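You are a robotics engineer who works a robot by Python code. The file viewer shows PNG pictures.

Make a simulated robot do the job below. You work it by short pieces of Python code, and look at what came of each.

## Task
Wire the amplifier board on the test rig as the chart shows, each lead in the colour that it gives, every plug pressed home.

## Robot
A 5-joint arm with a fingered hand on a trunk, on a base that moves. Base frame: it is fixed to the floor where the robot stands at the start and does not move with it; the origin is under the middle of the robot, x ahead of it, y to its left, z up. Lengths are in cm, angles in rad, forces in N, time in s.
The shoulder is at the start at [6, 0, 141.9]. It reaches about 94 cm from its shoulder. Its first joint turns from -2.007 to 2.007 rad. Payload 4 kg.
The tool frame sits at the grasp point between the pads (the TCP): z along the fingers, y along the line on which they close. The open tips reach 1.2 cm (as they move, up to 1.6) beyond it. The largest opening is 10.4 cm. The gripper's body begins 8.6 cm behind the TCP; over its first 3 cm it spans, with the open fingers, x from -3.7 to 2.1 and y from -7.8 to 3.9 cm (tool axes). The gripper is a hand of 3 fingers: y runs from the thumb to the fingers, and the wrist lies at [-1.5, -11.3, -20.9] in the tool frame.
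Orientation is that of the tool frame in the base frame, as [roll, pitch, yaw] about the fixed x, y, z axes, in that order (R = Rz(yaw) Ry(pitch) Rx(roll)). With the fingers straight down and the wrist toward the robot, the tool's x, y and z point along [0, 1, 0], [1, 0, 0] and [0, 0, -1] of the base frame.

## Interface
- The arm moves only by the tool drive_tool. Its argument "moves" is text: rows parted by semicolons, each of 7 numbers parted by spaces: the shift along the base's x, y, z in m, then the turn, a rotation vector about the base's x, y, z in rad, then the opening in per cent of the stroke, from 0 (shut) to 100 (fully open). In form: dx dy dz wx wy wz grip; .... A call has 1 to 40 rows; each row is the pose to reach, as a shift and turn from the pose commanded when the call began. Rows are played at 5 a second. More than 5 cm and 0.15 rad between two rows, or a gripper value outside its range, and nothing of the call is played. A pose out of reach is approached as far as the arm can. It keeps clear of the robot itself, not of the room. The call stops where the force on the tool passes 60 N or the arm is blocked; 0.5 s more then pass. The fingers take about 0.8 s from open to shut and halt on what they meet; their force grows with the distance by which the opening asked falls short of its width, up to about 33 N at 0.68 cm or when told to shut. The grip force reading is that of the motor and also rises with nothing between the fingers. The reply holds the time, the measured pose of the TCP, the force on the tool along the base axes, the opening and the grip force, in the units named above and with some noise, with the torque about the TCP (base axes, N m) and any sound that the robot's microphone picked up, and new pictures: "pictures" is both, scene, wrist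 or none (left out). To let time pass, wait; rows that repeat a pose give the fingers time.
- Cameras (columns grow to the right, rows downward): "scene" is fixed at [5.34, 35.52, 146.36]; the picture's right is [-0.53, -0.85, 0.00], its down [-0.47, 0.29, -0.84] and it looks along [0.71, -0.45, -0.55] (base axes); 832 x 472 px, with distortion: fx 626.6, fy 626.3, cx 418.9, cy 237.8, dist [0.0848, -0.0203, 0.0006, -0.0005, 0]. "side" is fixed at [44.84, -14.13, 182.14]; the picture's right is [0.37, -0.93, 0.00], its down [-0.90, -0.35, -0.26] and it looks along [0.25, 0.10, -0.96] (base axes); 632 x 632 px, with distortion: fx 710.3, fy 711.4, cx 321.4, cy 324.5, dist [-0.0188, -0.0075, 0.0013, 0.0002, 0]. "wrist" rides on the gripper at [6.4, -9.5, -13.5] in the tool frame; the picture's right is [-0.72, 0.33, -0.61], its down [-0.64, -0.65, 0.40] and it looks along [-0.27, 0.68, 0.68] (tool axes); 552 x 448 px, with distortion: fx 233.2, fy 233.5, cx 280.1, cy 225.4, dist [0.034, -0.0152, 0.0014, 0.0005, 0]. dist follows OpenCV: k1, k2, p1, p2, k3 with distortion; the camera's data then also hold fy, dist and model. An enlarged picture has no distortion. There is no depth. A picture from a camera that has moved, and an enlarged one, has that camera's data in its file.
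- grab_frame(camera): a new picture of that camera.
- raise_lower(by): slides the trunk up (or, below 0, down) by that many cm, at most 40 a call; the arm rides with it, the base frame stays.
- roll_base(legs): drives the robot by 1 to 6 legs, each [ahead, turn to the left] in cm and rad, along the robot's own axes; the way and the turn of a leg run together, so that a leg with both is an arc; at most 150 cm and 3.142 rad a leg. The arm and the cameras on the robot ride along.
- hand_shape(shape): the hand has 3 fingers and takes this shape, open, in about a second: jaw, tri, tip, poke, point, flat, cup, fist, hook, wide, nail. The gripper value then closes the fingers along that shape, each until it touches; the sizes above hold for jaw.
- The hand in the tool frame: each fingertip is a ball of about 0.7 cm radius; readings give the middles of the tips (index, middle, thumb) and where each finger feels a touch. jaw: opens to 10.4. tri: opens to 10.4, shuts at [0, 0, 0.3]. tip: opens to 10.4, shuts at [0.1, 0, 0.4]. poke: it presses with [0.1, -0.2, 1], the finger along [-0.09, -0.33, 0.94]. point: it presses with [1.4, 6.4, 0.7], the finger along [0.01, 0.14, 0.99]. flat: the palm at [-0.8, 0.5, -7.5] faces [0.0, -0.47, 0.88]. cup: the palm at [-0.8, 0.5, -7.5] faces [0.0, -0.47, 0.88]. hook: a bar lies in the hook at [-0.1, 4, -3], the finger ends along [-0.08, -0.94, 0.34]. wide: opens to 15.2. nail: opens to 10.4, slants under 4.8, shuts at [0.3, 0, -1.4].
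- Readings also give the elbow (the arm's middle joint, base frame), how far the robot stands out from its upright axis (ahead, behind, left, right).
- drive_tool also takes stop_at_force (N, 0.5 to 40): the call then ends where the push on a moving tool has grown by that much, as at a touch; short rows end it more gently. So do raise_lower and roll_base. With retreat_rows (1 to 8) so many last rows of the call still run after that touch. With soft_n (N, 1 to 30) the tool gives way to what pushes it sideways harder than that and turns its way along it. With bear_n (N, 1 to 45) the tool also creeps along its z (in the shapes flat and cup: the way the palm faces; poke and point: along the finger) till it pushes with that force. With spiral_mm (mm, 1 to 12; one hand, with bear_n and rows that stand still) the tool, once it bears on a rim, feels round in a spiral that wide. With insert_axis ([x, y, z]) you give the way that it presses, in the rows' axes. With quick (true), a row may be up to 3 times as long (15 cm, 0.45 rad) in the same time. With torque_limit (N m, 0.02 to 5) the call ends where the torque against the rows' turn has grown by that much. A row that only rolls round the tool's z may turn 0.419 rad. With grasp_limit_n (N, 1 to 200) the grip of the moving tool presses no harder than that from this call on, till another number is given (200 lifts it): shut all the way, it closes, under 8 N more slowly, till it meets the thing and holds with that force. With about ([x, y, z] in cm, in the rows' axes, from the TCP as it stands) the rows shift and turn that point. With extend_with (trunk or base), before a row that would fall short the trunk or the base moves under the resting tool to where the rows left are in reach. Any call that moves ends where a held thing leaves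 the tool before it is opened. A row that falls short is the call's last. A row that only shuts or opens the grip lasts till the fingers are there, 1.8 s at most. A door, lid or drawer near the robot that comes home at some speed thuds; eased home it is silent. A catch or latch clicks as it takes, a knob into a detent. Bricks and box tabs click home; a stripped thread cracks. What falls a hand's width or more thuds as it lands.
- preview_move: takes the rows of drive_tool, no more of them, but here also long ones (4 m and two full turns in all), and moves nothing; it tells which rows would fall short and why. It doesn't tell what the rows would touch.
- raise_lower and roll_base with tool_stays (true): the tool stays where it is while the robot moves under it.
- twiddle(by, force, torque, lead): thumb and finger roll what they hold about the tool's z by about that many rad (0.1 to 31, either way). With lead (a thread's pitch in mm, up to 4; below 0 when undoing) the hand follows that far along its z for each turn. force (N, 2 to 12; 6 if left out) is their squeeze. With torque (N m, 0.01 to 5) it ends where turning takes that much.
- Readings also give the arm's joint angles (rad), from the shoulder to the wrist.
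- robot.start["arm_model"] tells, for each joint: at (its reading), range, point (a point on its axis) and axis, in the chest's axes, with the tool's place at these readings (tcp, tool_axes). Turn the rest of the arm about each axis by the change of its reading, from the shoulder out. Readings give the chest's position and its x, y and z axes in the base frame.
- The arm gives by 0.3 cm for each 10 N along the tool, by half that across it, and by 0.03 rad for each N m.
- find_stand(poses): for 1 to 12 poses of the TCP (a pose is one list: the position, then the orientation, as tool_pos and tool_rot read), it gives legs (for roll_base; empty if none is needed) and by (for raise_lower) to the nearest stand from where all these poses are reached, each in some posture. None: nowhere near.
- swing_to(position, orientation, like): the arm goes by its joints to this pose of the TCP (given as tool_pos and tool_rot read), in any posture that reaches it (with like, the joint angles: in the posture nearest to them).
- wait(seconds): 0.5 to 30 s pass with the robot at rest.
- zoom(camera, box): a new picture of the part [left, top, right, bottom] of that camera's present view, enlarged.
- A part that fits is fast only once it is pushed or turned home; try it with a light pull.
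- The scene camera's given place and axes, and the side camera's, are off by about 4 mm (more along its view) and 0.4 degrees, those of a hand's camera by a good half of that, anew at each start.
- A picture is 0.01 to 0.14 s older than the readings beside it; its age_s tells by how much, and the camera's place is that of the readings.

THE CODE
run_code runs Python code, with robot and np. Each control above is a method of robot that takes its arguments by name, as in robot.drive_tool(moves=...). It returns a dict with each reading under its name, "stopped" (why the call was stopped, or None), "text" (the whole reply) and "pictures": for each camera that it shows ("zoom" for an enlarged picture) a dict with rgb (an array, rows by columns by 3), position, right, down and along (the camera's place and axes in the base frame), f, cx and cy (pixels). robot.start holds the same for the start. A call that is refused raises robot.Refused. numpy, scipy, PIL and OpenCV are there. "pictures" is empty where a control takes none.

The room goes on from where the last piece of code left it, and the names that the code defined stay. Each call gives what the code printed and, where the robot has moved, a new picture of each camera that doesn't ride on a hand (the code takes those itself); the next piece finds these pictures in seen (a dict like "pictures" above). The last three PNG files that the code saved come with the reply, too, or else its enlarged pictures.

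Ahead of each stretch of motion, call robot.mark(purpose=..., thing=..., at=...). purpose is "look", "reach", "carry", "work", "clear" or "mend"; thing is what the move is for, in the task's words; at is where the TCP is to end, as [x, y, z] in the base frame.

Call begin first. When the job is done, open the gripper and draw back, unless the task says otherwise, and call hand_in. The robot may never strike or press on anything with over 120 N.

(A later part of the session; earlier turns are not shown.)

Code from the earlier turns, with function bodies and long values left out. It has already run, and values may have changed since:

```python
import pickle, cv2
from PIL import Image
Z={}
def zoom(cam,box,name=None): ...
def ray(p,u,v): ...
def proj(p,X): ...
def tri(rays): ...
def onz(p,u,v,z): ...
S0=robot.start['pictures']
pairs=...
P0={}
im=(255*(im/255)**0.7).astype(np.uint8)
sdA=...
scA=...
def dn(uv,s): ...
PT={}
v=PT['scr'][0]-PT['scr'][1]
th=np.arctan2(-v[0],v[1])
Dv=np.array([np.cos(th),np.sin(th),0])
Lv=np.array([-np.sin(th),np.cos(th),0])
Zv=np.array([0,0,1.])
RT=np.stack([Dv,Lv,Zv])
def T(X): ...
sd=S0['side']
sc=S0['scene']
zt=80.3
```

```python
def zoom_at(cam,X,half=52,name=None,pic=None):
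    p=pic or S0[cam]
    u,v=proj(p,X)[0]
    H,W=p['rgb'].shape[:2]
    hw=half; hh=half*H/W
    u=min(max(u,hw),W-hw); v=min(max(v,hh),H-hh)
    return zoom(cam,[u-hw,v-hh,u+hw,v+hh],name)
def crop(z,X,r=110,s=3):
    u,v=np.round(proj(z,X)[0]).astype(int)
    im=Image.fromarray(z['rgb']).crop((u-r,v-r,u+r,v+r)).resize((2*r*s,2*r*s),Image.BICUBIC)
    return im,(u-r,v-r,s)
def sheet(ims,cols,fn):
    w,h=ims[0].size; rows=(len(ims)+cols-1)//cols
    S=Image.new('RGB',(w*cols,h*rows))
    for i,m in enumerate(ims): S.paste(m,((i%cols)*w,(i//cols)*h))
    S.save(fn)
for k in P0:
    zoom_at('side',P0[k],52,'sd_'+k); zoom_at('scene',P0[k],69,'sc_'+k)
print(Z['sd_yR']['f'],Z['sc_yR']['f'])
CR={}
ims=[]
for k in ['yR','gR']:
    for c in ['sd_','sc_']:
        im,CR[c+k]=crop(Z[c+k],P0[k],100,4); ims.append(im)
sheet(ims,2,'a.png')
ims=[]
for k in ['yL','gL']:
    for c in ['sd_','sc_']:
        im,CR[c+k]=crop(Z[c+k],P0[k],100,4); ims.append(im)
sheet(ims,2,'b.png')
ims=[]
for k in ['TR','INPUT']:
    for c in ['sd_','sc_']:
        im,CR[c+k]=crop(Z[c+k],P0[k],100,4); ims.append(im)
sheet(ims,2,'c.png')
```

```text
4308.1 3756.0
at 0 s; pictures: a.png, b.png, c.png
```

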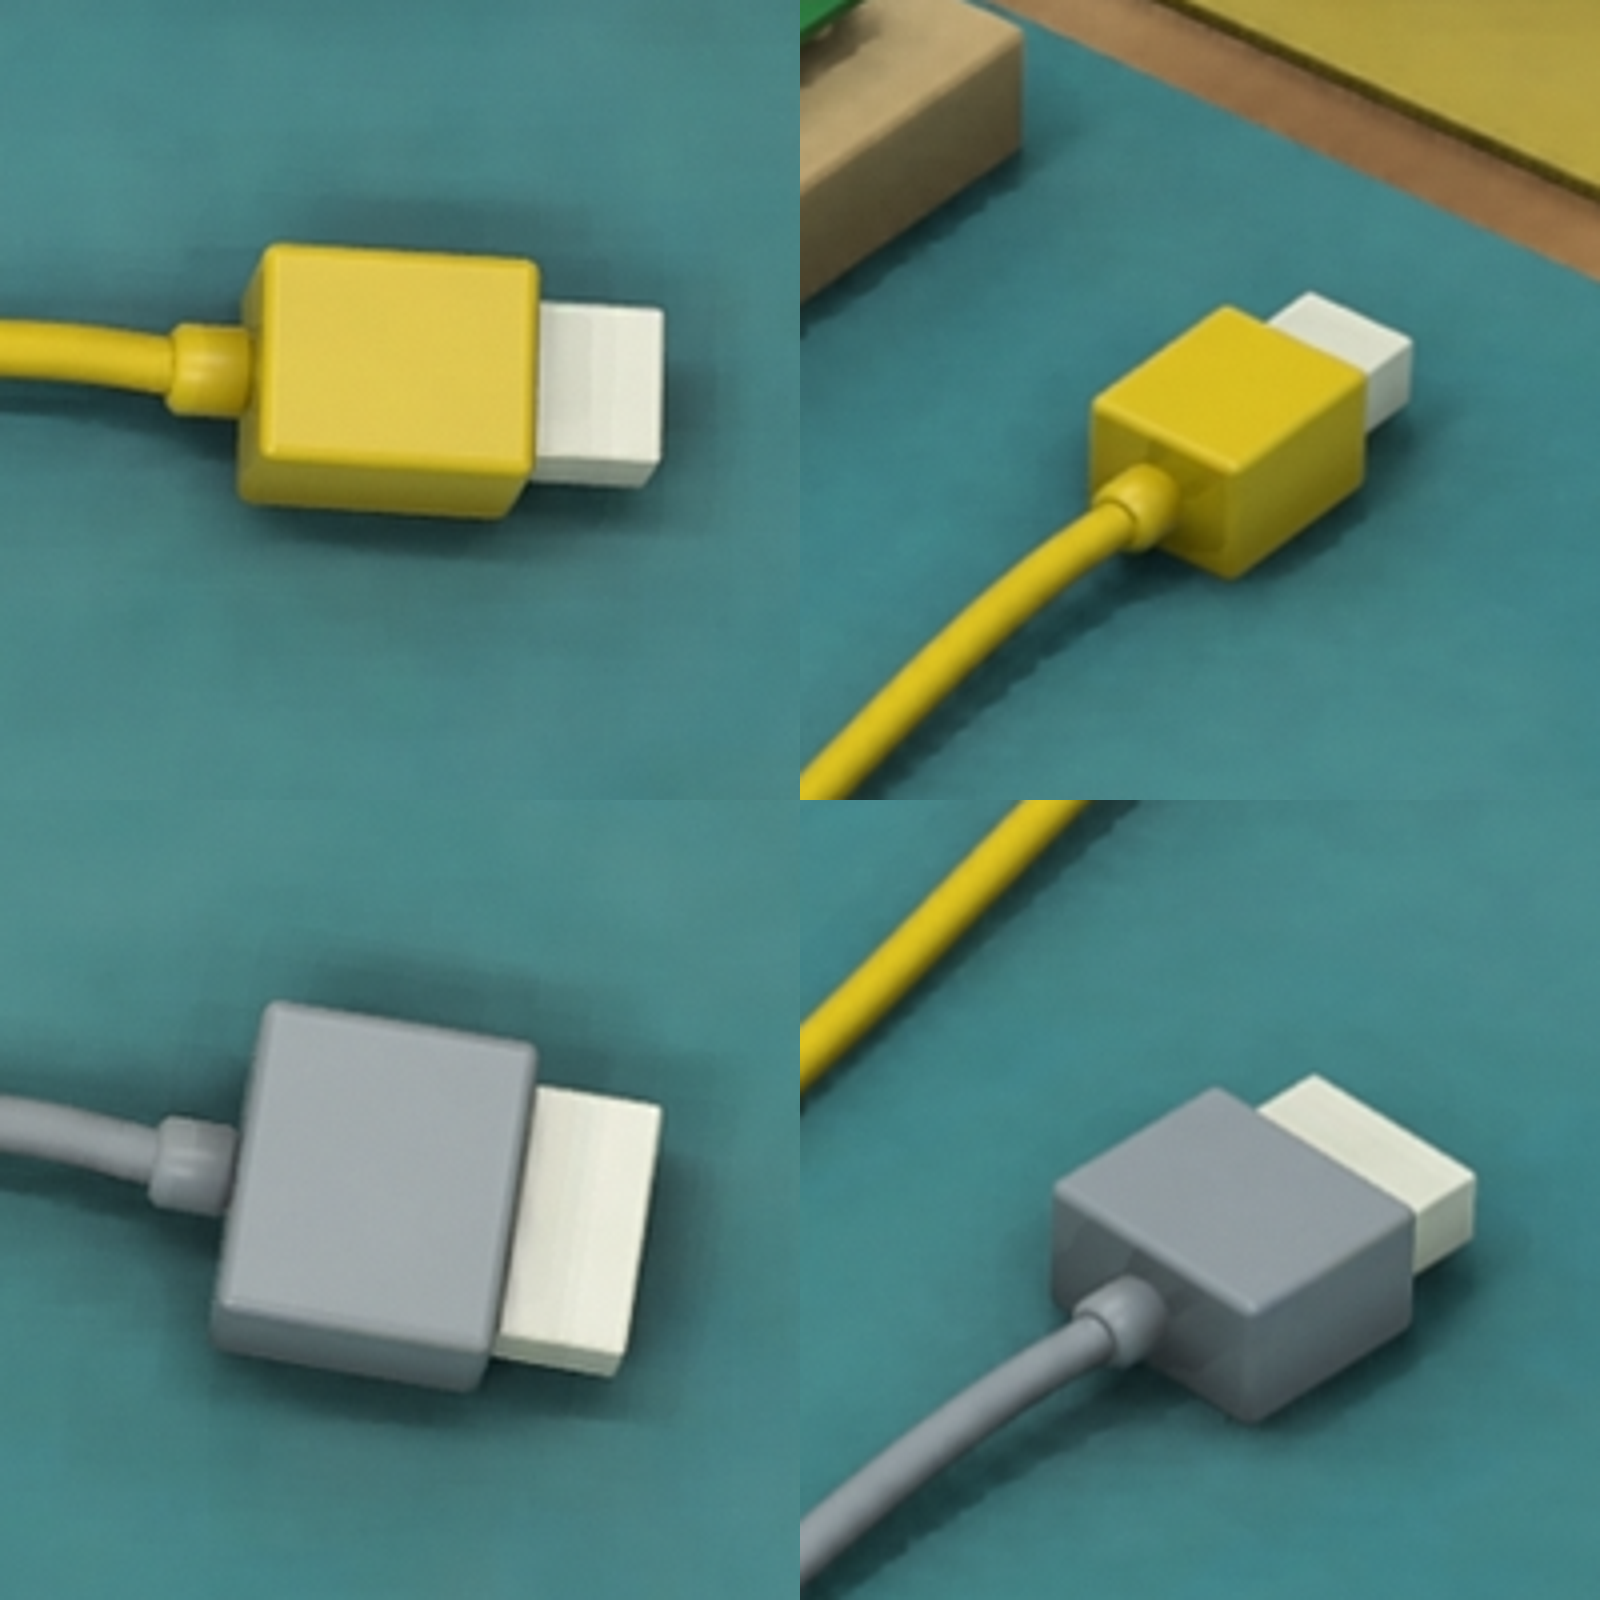

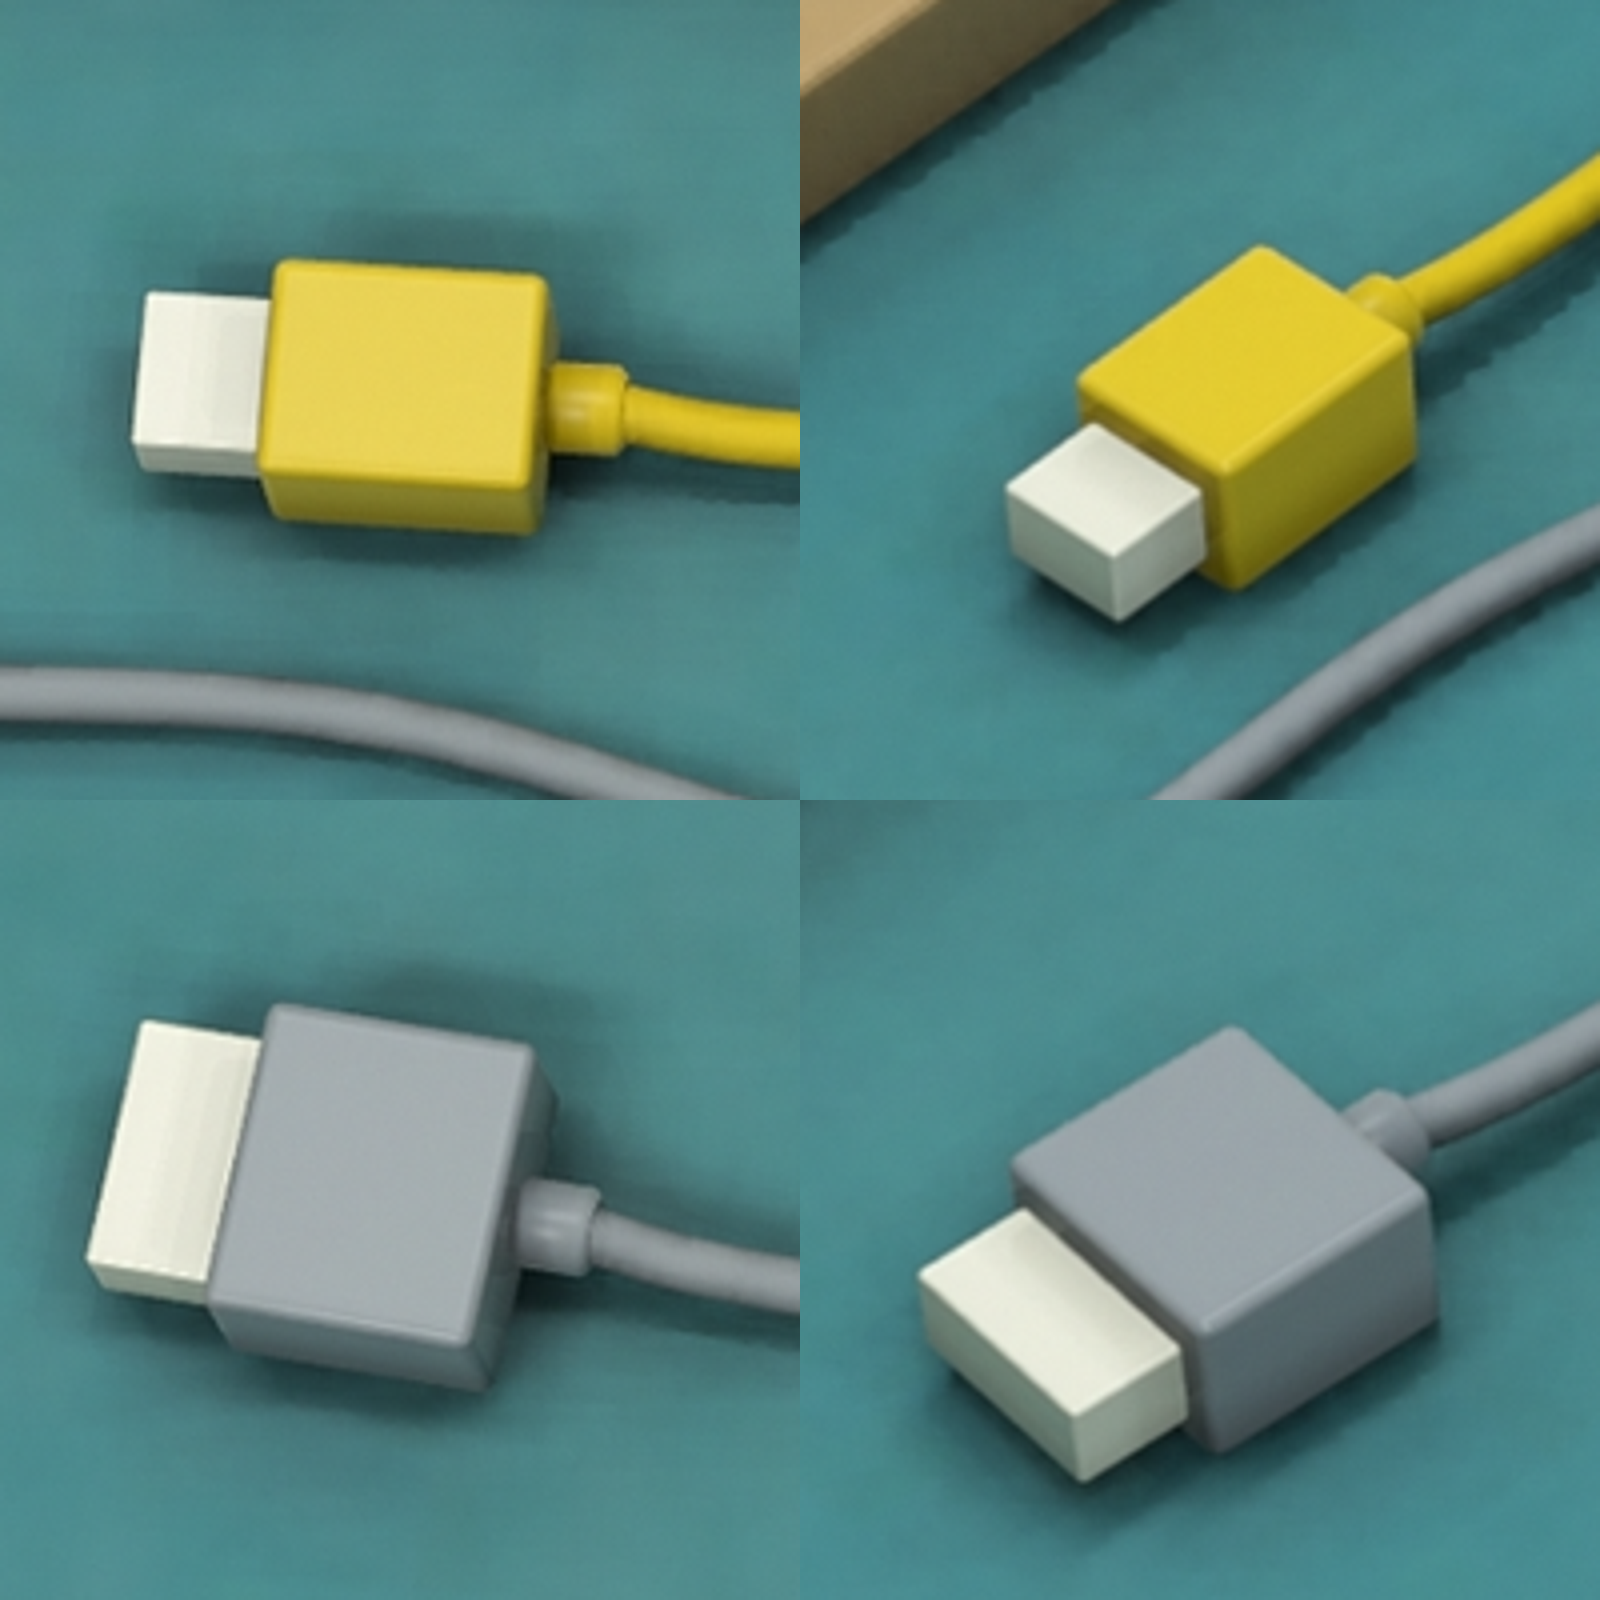

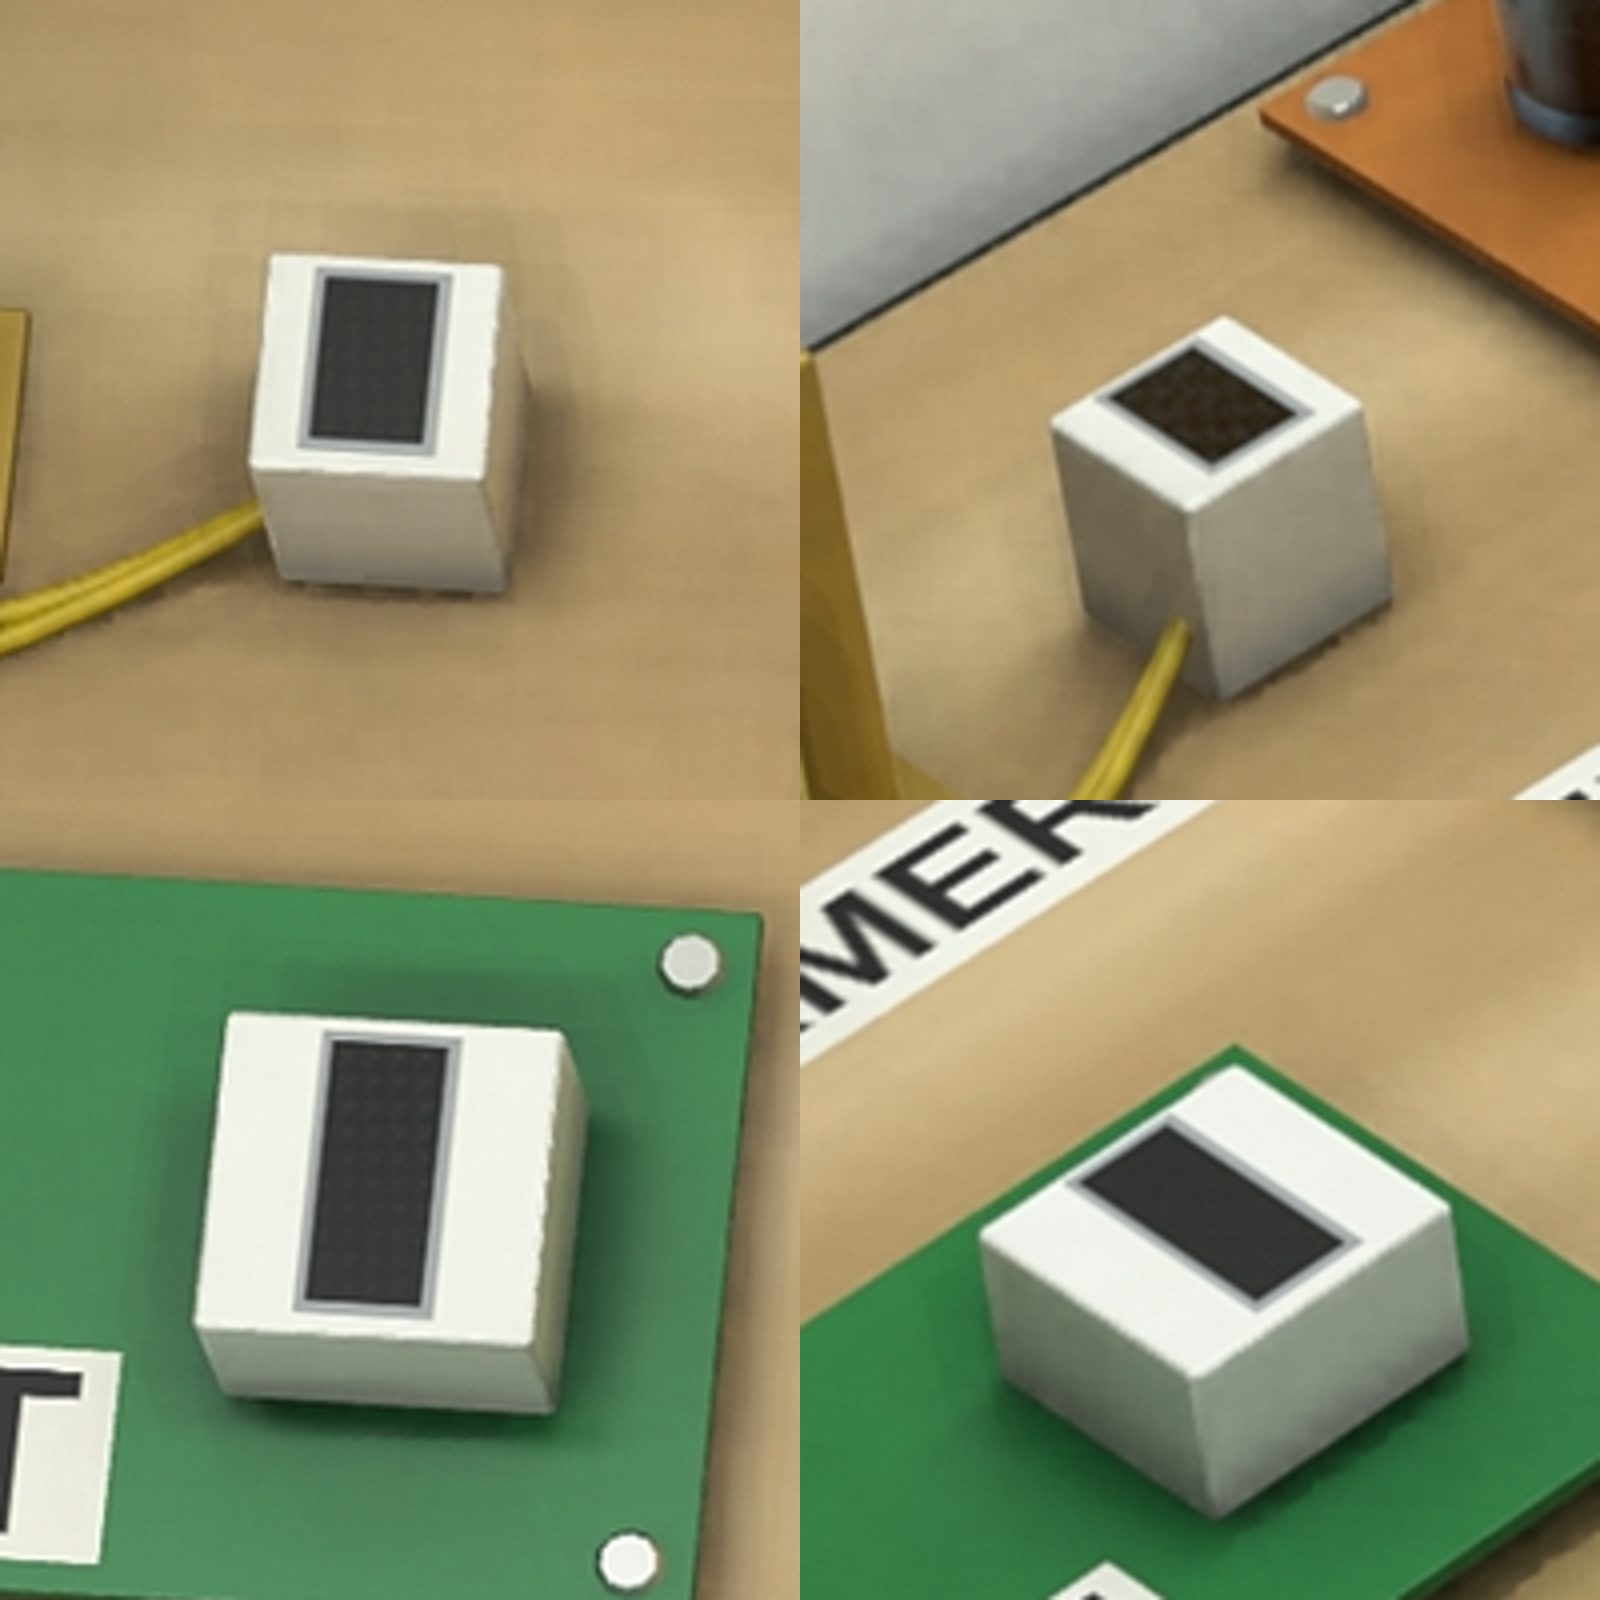

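```python
lib=r'''
import numpy as np, cv2
from PIL import Image, ImageDraw
from scipy.spatial.transform import Rotation as Rot
from scipy.optimize import least_squares
from scipy.ndimage import map_coordinates, gaussian_filter
def rv(v): return Rot.from_rotvec(np.asarray(v,float)).as_matrix()
def Rz(a): return rv([0,0,a])
CAL={'side':np.zeros(6),'scene':np.zeros(6),'wrist':np.zeros(6)}
def camof(p,cal=None):
    """corrected camera: position, R (columns right, down, along)"""
    c=CAL[p['cam']] if cal is None else cal
    if '_R' not in p:
        R=np.stack([p['right'],p['down'],p['along']],1); U,_,Vt=np.linalg.svd(R); p['_R']=U@Vt
    R=p['_R']
    return np.array(p['position'],float)+R@c[:3], R@rv(c[3:])
def cproj(p,X,cal=None):
    o,R=camof(p,cal); c=(np.atleast_2d(X)-o)@R
    x=c[:,0]/c[:,2]; y=c[:,1]/c[:,2]
    if p.get('dist') is not None:
        k1,k2,p1,p2,k3=p['dist']; r2=x*x+y*y; g=1+k1*r2+k2*r2**2+k3*r2**3
        x,y=x*g+2*p1*x*y+p2*(r2+2*x*x), y*g+p1*(r2+2*y*y)+2*p2*x*y
    return np.stack([p['f']*x+p['cx'],p.get('fy',p['f'])*y+p['cy']],1)
def cray(p,u,v):
    o,R=camof(p)
    if p.get('dist') is not None:
        K=np.array([[p['f'],0,p['cx']],[0,p.get('fy',p['f']),p['cy']],[0,0,1]])
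        xy=cv2.undistortPoints(np.array([[[u,v]]],float),K,np.array(p['dist'],float))[0,0]
    else: xy=[(u-p['cx'])/p['f'],(v-p['cy'])/p.get('fy',p['f'])]
    d=R@np.array([xy[0],xy[1],1]); return o,d/np.linalg.norm(d)
def conz(p,u,v,z):
    o,d=cray(p,u,v); return o+d*(z-o[2])/d[2]
# boxes: (centre, half sizes, edge radius, kind) in the object's frame
def edge_pts(boxes,spec,oc):
    out=np.zeros((len(spec),3)); 
    for n,(b,ax,s1,s2,t,sil) in enumerate(spec):
        c,h,r=boxes[b][:3]; i,j=(ax+1)%3,(ax+2)%3
        P=np.array(c,float); P[ax]+=t*(h[ax]-r); P[i]+=s1*(h[i]-r); P[j]+=s2*(h[j]-r)
        if r>0:
            m=np.zeros(3)
            if sil:
                v=P-oc; m[i],m[j]=-v[j],v[i]; m/=np.linalg.norm(m)
                if m[i]*s1+m[j]*s2<0: m=-m
            else: m[i],m[j]=s1*.7071,s2*.7071
            P=P+r*m
        out[n]=P
    return out
def hit_box(o,P,c,h,eps=0.02):
    d=P-o; h=np.maximum(np.array(h)-eps,1e-6)
    with np.errstate(divide='ignore',invalid='ignore'):
        t1=(c-h-o)/d; t2=(c+h-o)/d
    tn=np.minimum(t1,t2).max(1); tf=np.maximum(t1,t2).min(1)
    return (tn<tf)&(tn<1-1e-4)
def make_spec(boxes,oc,step=0.12):
    spec=[]
    for b,bx in enumerate(boxes):
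        c,h,r=bx[:3]; kind=bx[3] if len(bx)>3 else ''
        for ax in range(3):
            if h[ax]<0.05: continue
            i,j=(ax+1)%3,(ax+2)%3
            for s1 in (-1,1):
                for s2 in (-1,1):
                    f1=s1*(oc[i]-c[i])>h[i]; f2=s2*(oc[j]-c[j])>h[j]
                    if not(f1 or f2): continue
                    sg={i:s1,j:s2}
                    if kind=='top' and sg.get(2,0)!=1: continue
                    if kind=='nobot' and sg.get(2,0)==-1: continue
                    if kind=='nose' and sg.get(0,0)==-1: continue
                    n=max(2,int(2*h[ax]/step))
                    for t in np.linspace(-.85,.85,n): spec.append((b,ax,s1,s2,t,not(f1 and f2)))
    P=edge_pts(boxes,spec,oc); vis=np.ones(len(spec),bool); bi=np.array([s[0] for s in spec])
    for b,bx in enumerate(boxes):
        if min(bx[1])<0.03: continue
        vis&=~(hit_box(oc,P,np.array(bx[0],float),bx[1],-0.02 if len(bx)>3 and bx[3]=='body' else 0.02)&(bi!=b))
    return [s for s,v in zip(spec,vis) if v]
def hit_sph(o,P,c,r):
    d=P-o; L=np.linalg.norm(d,axis=1); d=d/L[:,None]; t=np.clip(d@(c-o),0,L)
    return np.linalg.norm(o+d*t[:,None]-c,axis=1)<r
def find_edges(p,boxes,R,t,rad,occ=(),thr=2.0):
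    o,_=camof(p); oc=R.T@(o-t); spec=make_spec(boxes,oc)
    P=edge_pts(boxes,spec,oc); W=P@R.T+t
    keep=np.ones(len(spec),bool)
    for c,r in occ: keep&=~hit_sph(o,W,np.array(c),r)
    dirs=np.eye(3)[[s[1] for s in spec]]@R.T
    uv=cproj(p,W); tg=cproj(p,W+0.05*dirs)-uv; tg/=np.linalg.norm(tg,axis=1)[:,None]; nr=np.stack([-tg[:,1],tg[:,0]],1)
    if '_g' not in p: p['_g']=np.stack([gaussian_filter(p['rgb'][...,k].astype(float),0.7) for k in range(3)],0)
    g=p['_g']; H,Wd=g.shape[1:]
    s=np.arange(-rad-1,rad+1.01,0.25); prof=0
    for a in (-1.5,0,1.5):
        q=uv[:,None]+nr[:,None]*s[None,:,None]+tg[:,None]*a
        prof=prof+np.stack([map_coordinates(g[k],[q[...,1],q[...,0]],order=1,mode='nearest') for k in range(3)],-1)/3
    G=np.linalg.norm(prof[:,8:]-prof[:,:-8],axis=-1)/2; s=s[4:-4]
    sc=G*np.exp(-0.5*(s/(rad*1.0))**2); k=sc.argmax(1); off=np.zeros(len(spec)); mag=G[np.arange(len(spec)),k]
    for n in range(len(spec)):
        lo,hi=max(k[n]-5,0),min(k[n]+6,len(s)); w=np.maximum(G[n,lo:hi]-0.6*mag[n],0)+1e-9; off[n]=(w*s[lo:hi]).sum()/w.sum()
    keep&=(mag>thr)&(k>0)&(k<len(s)-1)&(uv[:,0]>3)&(uv[:,0]<Wd-4)&(uv[:,1]>3)&(uv[:,1]<H-4)
    wt=np.clip(mag/10,0.25,1)*np.array([1.0 if (sp[5] or boxes[sp[0]][2]==0) else 0.35 for sp in spec])
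    ix=np.where(keep)[0]
    return dict(spec=[spec[i] for i in ix],uv=(uv+nr*off[:,None])[ix],nr=nr[ix],wt=wt[ix],oc=oc,p=p)
def edge_res(m,boxes,R,t,cal=None):
    if not m['spec']: return np.zeros(0)
    P=edge_pts(boxes,m['spec'],m['oc'])@R.T+t
    return ((cproj(m['p'],P,cal)-m['uv'])*m['nr']).sum(1)*m['wt']
def draw_model(p,objs,X,r=100,s=4,pts=()):
    u,v=np.round(cproj(p,X)[0]).astype(int)
    im=Image.fromarray(p['rgb']).crop((u-r,v-r,u+r,v+r)).resize((2*r*s,2*r*s),Image.BICUBIC); d=ImageDraw.Draw(im)
    o,_=camof(p)
    for boxes,R,t in objs:
        oc=R.T@(o-t); spec=make_spec(boxes,oc,0.06); uv=cproj(p,edge_pts(boxes,spec,oc)@R.T+t)
        for a,b in uv:
            a=(a-(u-r)+.5)*s-.5; b=(b-(v-r)+.5)*s-.5; d.ellipse((a-1.2,b-1.2,a+1.2,b+1.2),fill=(255,0,255))
    for c,rr in pts:
        a,b=cproj(p,c)[0]; a=(a-(u-r)+.5)*s-.5; b=(b-(v-r)+.5)*s-.5; q=max(rr*p['f']/np.linalg.norm(c-o)*s,2); d.ellipse((a-q,b-q,a+q,b+q),outline=(0,255,0))
    return im
# plug frame: x toward the nose, y across the width, z across the thickness; origin at the body's middle
def plug_boxes(d):
    bl,bw,bt,nl,nw,nt=d
    return [(np.zeros(3),np.array([bl,bw,bt])/2,0.08,'body'),(np.array([bl/2+nl/2,0,0]),np.array([nl,nw,nt])/2,0.0,'nose')]
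# socket frame: x along the slot, z up; origin at the top's middle
def sock_boxes(d):
    a,b,h,sl,sw,dz=d
    return [(np.array([0,0,-h/2]),np.array([a,b,h])/2,0.0,'nobot'),(np.array([0,0,dz]),np.array([sl/2,sw/2,0.0]),0.0,'top')]
'''
open('lib.py','w').write(lib); exec(lib)
for c in S0: S0[c]['cam']=c
for k in Z: Z[k]['cam']='side' if k.startswith('sd') else 'scene'
# first: camera refinement from hand-picked points (with level priors)
def cuv(key,uv):
    u0,v0,s=CR[key]; x,y=uv[0]%800,uv[1]%800
    return ((x+.5)/s-.5+u0,(y+.5)/s-.5+v0)
man={'yR':([(665,309),(660,461),(641,488)],[(1311,290),(1413,340),(1411,390)]),
'gR':([(662,1107),(623,1353),(613,1378)],[(1314,1074),(1476,1175),(1474,1236)]),
'yL':([(147,292),(132,441),(144,472)],[(1005,488),(1113,555),(1119,623)]),
'gL':([(142,1020),(87,1262),(106,1291)],[(919,1274),(1075,1413),(1085,1484)]),
'TR':([(271,254),(502,266),(484,479),(249,464),(281,579),(508,593)],[(1050,423),(1224,315),(1363,402),(1188,511),(1221,701),(1394,602)]),
'INPUT':([(229,1012),(562,1031),(532,1347),(195,1324),(225,1396),(554,1416)],[(978,1234),(1234,1063),(1452,1208),(1193,1381),(1216,1521),(1472,1352)])}
obs=[]
for k,(a,b) in man.items():
    for i,(p,q) in enumerate(zip(a,b)): obs.append((k,i,Z['sd_'+k],cuv('sd_'+k,p),Z['sc_'+k],cuv('sc_'+k,q)))
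for k in sdA:
    for i,(a,b) in enumerate(zip(sdA[k],scA[k])): obs.append((k,i,Z['sd_amp'],dn(a,2),Z['sc_amp'],dn(b,2)))
def triall():
    return [tri([cray(o[2],*o[3]),cray(o[4],*o[5])]) for o in obs]
lev1=[n for n,o in enumerate(obs) if o[0] in('TR','INPUT','IN','AC','OUT','TONEa') and o[1]<4]
lev2=[n for n,o in enumerate(obs) if o[0] in('yR','gR','yL','gL') and o[1]<2]
sig=np.array([.3,.3,.5,.005,.005,.005])
def f(x):
    CAL['side']=x[:6];CAL['scene']=x[6:]
    t=triall(); z=np.array([a[0][2] for a in t])
    return np.r_[[a[1][0]/0.01 for a in t],(z[lev1]-z[lev1].mean())/0.03,(z[lev2]-z[lev2].mean())/0.03,x[:6]/sig,x[6:]/sig]
r=least_squares(f,np.zeros(12)+1e-5,x_scale=np.r_[sig,sig]);f(r.x);print(r.x,r.cost)
TP={}
for o,t in zip(obs,triall()):
    TP.setdefault(o[0],[]).append(t[0])
for k in man:
    print(k,T(np.array(TP[k])).round(2).tolist())
```

```text
[-0.07   0.062  0.051 -0.001  0.002  0.002 -0.003 -0.077  0.154 -0.003 -0.002 -0.001] 36.427021968282105
yR [[70.01, -43.31, 81.21], [69.04, -43.3, 81.2], [69.0, -43.25, 80.79]]
gR [[65.73, -35.73, 81.19], [64.18, -35.55, 81.18], [64.16, -35.54, 80.66]]
yL [[70.05, -13.9, 81.19], [69.09, -13.9, 81.21], [69.08, -13.91, 80.63]]
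gL [[68.95, -6.5, 81.21], [67.39, -6.33, 81.23], [67.39, -6.34, 80.64]]
TR [[86.6, -10.59, 83.25], [86.61, -12.05, 83.27], [85.15, -12.07, 83.26], [85.14, -10.6, 83.26], [85.14, -10.6, 81.63], [85.17, -12.04, 81.56]]
INPUT [[77.75, -8.02, 83.24], [77.75, -10.08, 83.26], [75.69, -10.1, 83.23], [75.7, -8.02, 83.23], [75.68, -8.03, 82.07], [75.68, -10.08, 82.04]]
at 0 s; pictures: none, as the robot has not moved
```

```python
def W_(d,l,z): return np.array([d,l,z])@RT
SOCK=['IN','AC','OUT','TONEa','INPUT','TONE','TR','SP']; PLUG=['yL','yR','gL','gR','rL','rR','bL','bR']
big=lambda k: k in('IN','TONEa','INPUT','TONE') or k[0] in 'gb'
DS={True:[2.07,2.07,1.2,1.8,0.82,0.04],False:[1.46,1.46,1.2,1.2,0.82,0.04]}
DP={True:[1.7,2.0,1.2,0.8,1.55,0.6],False:[1.7,1.4,1.2,0.8,0.95,0.6]}
est={}
for k in SOCK+PLUG:
    a,b=pairs[k]; X,e=tri([cray(S0['side'],*a),cray(S0['scene'],*b)])
    z=83.25 if k in SOCK else 81.5
    X=conz(S0['side'],*a,z)
    if k in PLUG: X[2]=80.9
    yaw=th if k in SOCK else th+(np.pi/2 if k[1]=='L' else -np.pi/2)+(-0.1 if k[0]=='g' else 0)
    est[k]=np.r_[X,yaw]
def bx(k): return sock_boxes(DS[big(k)]) if k in SOCK else plug_boxes(DP[big(k)])
for k in est:
    for rad in (10,7,4,2.5):
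        ms=[find_edges(Z[c+k],bx(k),Rz(est[k][3]),est[k][:3],rad) for c in('sd_','sc_')]
        r=least_squares(lambda x:np.concatenate([edge_res(m,bx(k),Rz(x[3]),x[:3]) for m in ms]),est[k],loss='cauchy',f_scale=max(rad/4,.7))
        est[k]=r.x
    print(k,T(est[k][:3]),np.degrees(est[k][3]-th).round(1),np.median(abs(r.fun)).round(2))
```

```text
IN [ 80.705 -16.796  83.252] 0.3 0.26
AC [ 80.709 -20.576  83.246] 0.1 0.37
OUT [ 80.718 -24.355  83.241] 0.0 0.38
TONEa [ 80.727 -28.133  83.234] -0.0 0.32
INPUT [76.716 -9.049 83.254] 0.1 0.32
TONE [ 76.75  -35.89   83.247] -0.4 0.39
TR [ 85.871 -11.32   83.259] -0.1 0.33
SP [ 85.899 -33.601  83.243] -0.0 0.44
yL [ 69.573 -15.531  80.865] 89.5 0.44
yR [ 69.53  -41.66   80.869] -89.5 0.48
gL [68.001 -8.035 80.868] 83.2 0.34
gR [ 65.157 -34.043  80.824] -96.8 0.46
rL [ 60.764 -14.395  80.891] 90.4 0.49
rR [ 60.79  -40.528  80.853] -89.6 0.45
bL [ 58.7   -10.192  80.896] 90.2 0.47
bR [ 58.656 -36.334  80.843] -90.5 0.47
at 0 s; pictures: none, as the robot has not moved
```

```python
keys=SOCK+PLUG
for it in range(2):
    ms={k:[find_edges(Z[c+k],bx(k),Rz(est[k][3]),est[k][:3],2.5) for c in('sd_','sc_')] for k in keys}
    for k in keys:
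        for m in ms[k]:
            for q in('spec','uv','nr','wt'): m[q]=m[q][::2]
    def unpack(x):
        CAL['side']=x[:6];CAL['scene']=x[6:12]
        DS[True]=[x[12],x[12],1.2,x[13],x[14],x[15]];DS[False]=[x[16],x[16],1.2,x[17],x[14],x[15]]
        DP[True]=[x[18],x[19],x[20],x[21],x[22],x[23]];DP[False]=[x[18],x[24],x[20],x[21],x[25],x[23]]
        for i,k in enumerate(keys):
            q=x[29+3*i:32+3*i]
            est[k]=np.array([q[0],q[1],x[26] if k in SOCK else x[27], x[28] if k in SOCK else q[2]])
    x0=np.r_[CAL['side'],CAL['scene'],DS[True][0],DS[True][3:6],DS[False][0],DS[False][3],DP[True],DP[False][1],DP[False][4],est['IN'][2],est['yL'][2],th,np.concatenate([est[k][[0,1,3]] for k in keys])]
    def f(x):
        unpack(x)
        return np.concatenate([edge_res(m,bx(k),Rz(est[k][3]),est[k][:3]) for k in keys for m in ms[k]]+[x[:6]/sig*.5,x[6:12]/sig*.5])
    r=least_squares(f,x0,loss='cauchy',f_scale=0.7,x_scale='jac',max_nfev=8); f(r.x)
    print(r.cost,np.median(abs(r.fun)))
print(CAL,np.round(DS[True],3),np.round(DS[False],3),np.round(DP[True],3),np.round(DP[False],3))
for k in keys: print(k,T(est[k][:3]),np.degrees(est[k][3]-th).round(1))
ims=[draw_model(Z[c+k],[(bx(k),Rz(est[k][3]),est[k][:3])],est[k][:3],70,4) for k in ['yR','gL','AC'] for c in('sd_','sc_')]
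sheet(ims,2,'a.png')
```

```text
334.020324708678 0.4374305212144605
335.1795720696549 0.43488687691326683
{'side': array([-0.07 ,  0.062,  0.051, -0.001,  0.002,  0.002]), 'scene': array([-0.003, -0.077,  0.154, -0.003, -0.002, -0.001]), 'wrist': array([0., 0., 0., 0., 0., 0.])} [2.07 2.07 1.2  1.8  0.82 0.04] [1.46 1.46 1.2  1.2  0.82 0.04] [1.7  2.   1.2  0.8  1.55 0.6 ] [1.7  1.4  1.2  0.8  0.95 0.6 ]
IN [ 80.705 -16.796  83.252] 0.0
AC [ 80.709 -20.576  83.252] 0.0
OUT [ 80.718 -24.355  83.252] 0.0
TONEa [ 80.727 -28.133  83.252] 0.0
INPUT [76.716 -9.049 83.252] 0.0
TONE [ 76.75  -35.89   83.252] 0.0
TR [ 85.871 -11.32   83.252] 0.0
SP [ 85.899 -33.601  83.252] 0.0
yL [ 69.573 -15.531  80.865] 89.5
yR [ 69.53  -41.66   80.865] -89.5
gL [68.001 -8.035 80.865] 83.2
gR [ 65.157 -34.043  80.865] -96.8
rL [ 60.764 -14.395  80.865] 90.4
rR [ 60.79  -40.528  80.865] -89.6
bL [ 58.7   -10.192  80.865] 90.2
bR [ 58.656 -36.334  80.865] -90.5
at 0 s; pictures: a.png
```

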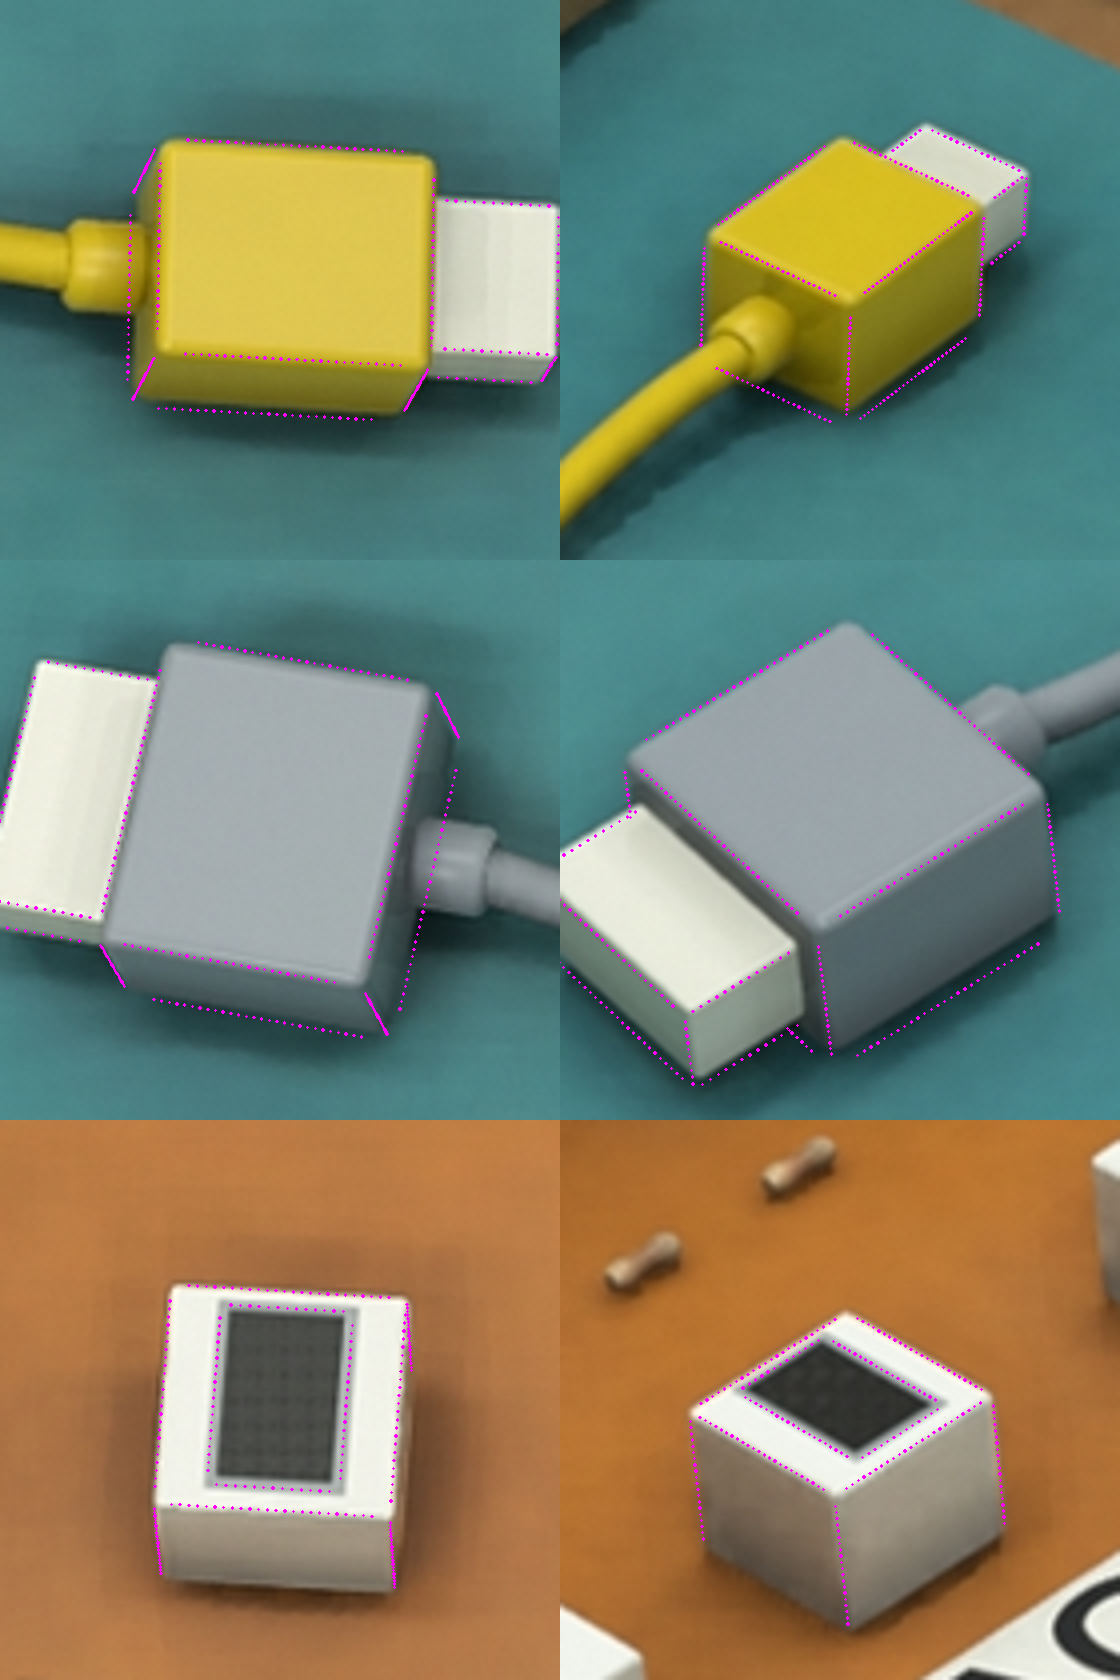

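```python
lib2=r'''
def gn(f,x0,npri=0,c=0.7,its=4,h=1e-5):
    """IRLS Gauss-Newton; the last npri residuals are plain priors"""
    x=np.array(x0,float)
    for it in range(its):
        r=f(x); J=np.stack([(f(x+h*e)-r)/h for e in np.eye(len(x))],1)
        dx=np.zeros(len(x))
        for k in range(6):
            rr=r+J@dx; w=1/(1+(rr/c)**2)
            if npri: w[-npri:]=1
            A=J.T@(J*w[:,None])+1e-6*np.eye(len(x)); dx=-np.linalg.solve(A,J.T@(w*r))
        x=x+dx
    r=f(x); return x,r,np.linalg.inv(A)
'''
open('lib2.py','w').write(lib2); exec(lib2)
DS={True:[2.07,2.07,1.2,1.7,0.70,0.06],False:[1.46,1.46,1.2,1.1,0.70,0.06]}
DP={True:[1.65,2.0,1.1,0.8,1.55,0.57],False:[1.65,1.4,1.1,0.8,0.95,0.57]}
th0=th
for it in range(3):
    ms={k:[find_edges(Z[c+k],bx(k),Rz(est[k][3]),est[k][:3],3 if it==0 else 2) for c in('sd_','sc_')] for k in keys}
    for k in keys:
        for m in ms[k]:
            for q in('spec','uv','nr','wt'): m[q]=m[q][::2]
    x0=np.r_[CAL['side'],CAL['scene'],DS[True][0],DS[True][3:6],DS[False][0],DS[False][3],DP[True],DP[False][1],DP[False][4],est['IN'][2],est['yL'][2],est['IN'][3],np.concatenate([est[k][[0,1,3]] for k in keys])]
    x,res,C=gn(f,x0,12,its=1); print(np.median(abs(res)))
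print(CAL,np.round(DS[True],3),np.round(DS[False],3),np.round(DP[True],3),np.round(DP[False],3))
for k in keys: print(k,T(est[k][:3]),np.degrees(est[k][3]-th).round(1))
```

```text
0.20787098681220384
0.19812107083933211
0.19724974602463363
{'side': array([-0.018, -0.034, -0.086, -0.004,  0.003,  0.002]), 'scene': array([ 0.031,  0.032,  0.059, -0.003, -0.001, -0.002]), 'wrist': array([0., 0., 0., 0., 0., 0.])} [2.074 2.074 1.2   1.727 0.726 0.064] [1.471 1.471 1.2   1.131 0.726 0.064] [1.682 1.967 1.078 0.788 1.574 0.556] [1.682 1.382 1.078 0.788 0.976 0.556]
IN [ 80.627 -16.952  82.998] 0.1
AC [ 80.631 -20.744  82.998] 0.1
OUT [ 80.638 -24.533  82.998] 0.1
TONEa [ 80.642 -28.32   82.998] 0.1
INPUT [76.631 -9.18  82.998] 0.1
TONE [ 76.665 -36.105  82.998] 0.1
TR [ 85.805 -11.462  82.998] 0.1
SP [ 85.827 -33.807  82.998] 0.1
yL [ 69.452 -15.672  80.687] 89.9
yR [ 69.418 -41.909  80.687] -90.1
gL [67.883 -8.15  80.687] 83.6
gR [ 65.001 -34.235  80.687] -96.5
rL [ 60.613 -14.529  80.687] 90.1
rR [ 60.648 -40.767  80.687] -89.9
bL [ 58.54  -10.309  80.687] 89.7
bR [ 58.494 -36.554  80.687] -90.2
at 0 s; pictures: none, as the robot has not moved
```

```python
LOG=[]
def rec(r,tag=''):
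    global last
    last=r; LOG.append((tag,{k:v for k,v in r.items() if k!='pictures'}))
    for c,p in r.get('pictures',{}).items():
        if c!='zoom': p['cam']=c
    return r
rec(robot.start,'start')
def grab(c):
    p=robot.grab_frame(camera=c)['pictures'][c]; p['cam']=c; return p
def zm(c,X,k=6,half=None):
    p=grab(c); H,W=p['rgb'].shape[:2]; u,v=cproj(p,X)[0]
    hw=W/2/k; hh=H/2/k
    u=min(max(u,hw),W-hw); v=min(max(v,hh),H-hh)
    z=robot.zoom(camera=c,box=[int(round(b)) for b in (u-hw,v-hh,u+hw,v+hh)])['pictures']['zoom']; z['cam']=c; return z
robot.mark(purpose='reach',thing='yellow lead plug',at=[30.86,-14.05,95.58])
r=rec(robot.hand_shape(shape='tip'),'tip'); print(r['text'])
w=grab('wrist'); im=w['rgb'].astype(float); im=(255*(im/255)**0.7).astype(np.uint8)
Image.fromarray(im).resize((1104,896),Image.LANCZOS).save('a.png')
z=zm('side',np.array(r['tool_pos'])+[3,0,0],4); Image.fromarray(z['rgb']).save('b.png')
```

```text
t: 0.9
tool_pos: [30.85, -14.05, 95.58]
tool_rot: [2.648, -0.038, 0.979]
force: [-0.8, 0.1, 0.0]
torque: [-0.02, 0.02, 0.0]
width: 10.28
gripper_force: 0.1
shape: tip
fingertips: [[0.09, 5.82, 0.33], [-0.85, -0.4, -4.21], [0.07, -5.83, 0.21]]
joint angles: [0.574, 1.686, 0.0, 2.328, 0.0, -2.011, 0.042]
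elbow: [34.04, -18.16, 134.32]
trunk travel left (down, up): [-93.2, 5.8]
robot x, y, heading: [-0.1, 0.36, 0.0]
stands out: [42.4, 28.6, 32.6, 32.6]
chest position: [-0.02, -0.11, 141.84]
chest axes: [[1.0, 0.0, 0.0], [0.0, 1.0, 0.0], [0.0, 0.0, 1.0]]
at 1 s; pictures: scene, side, a.png, b.png
```

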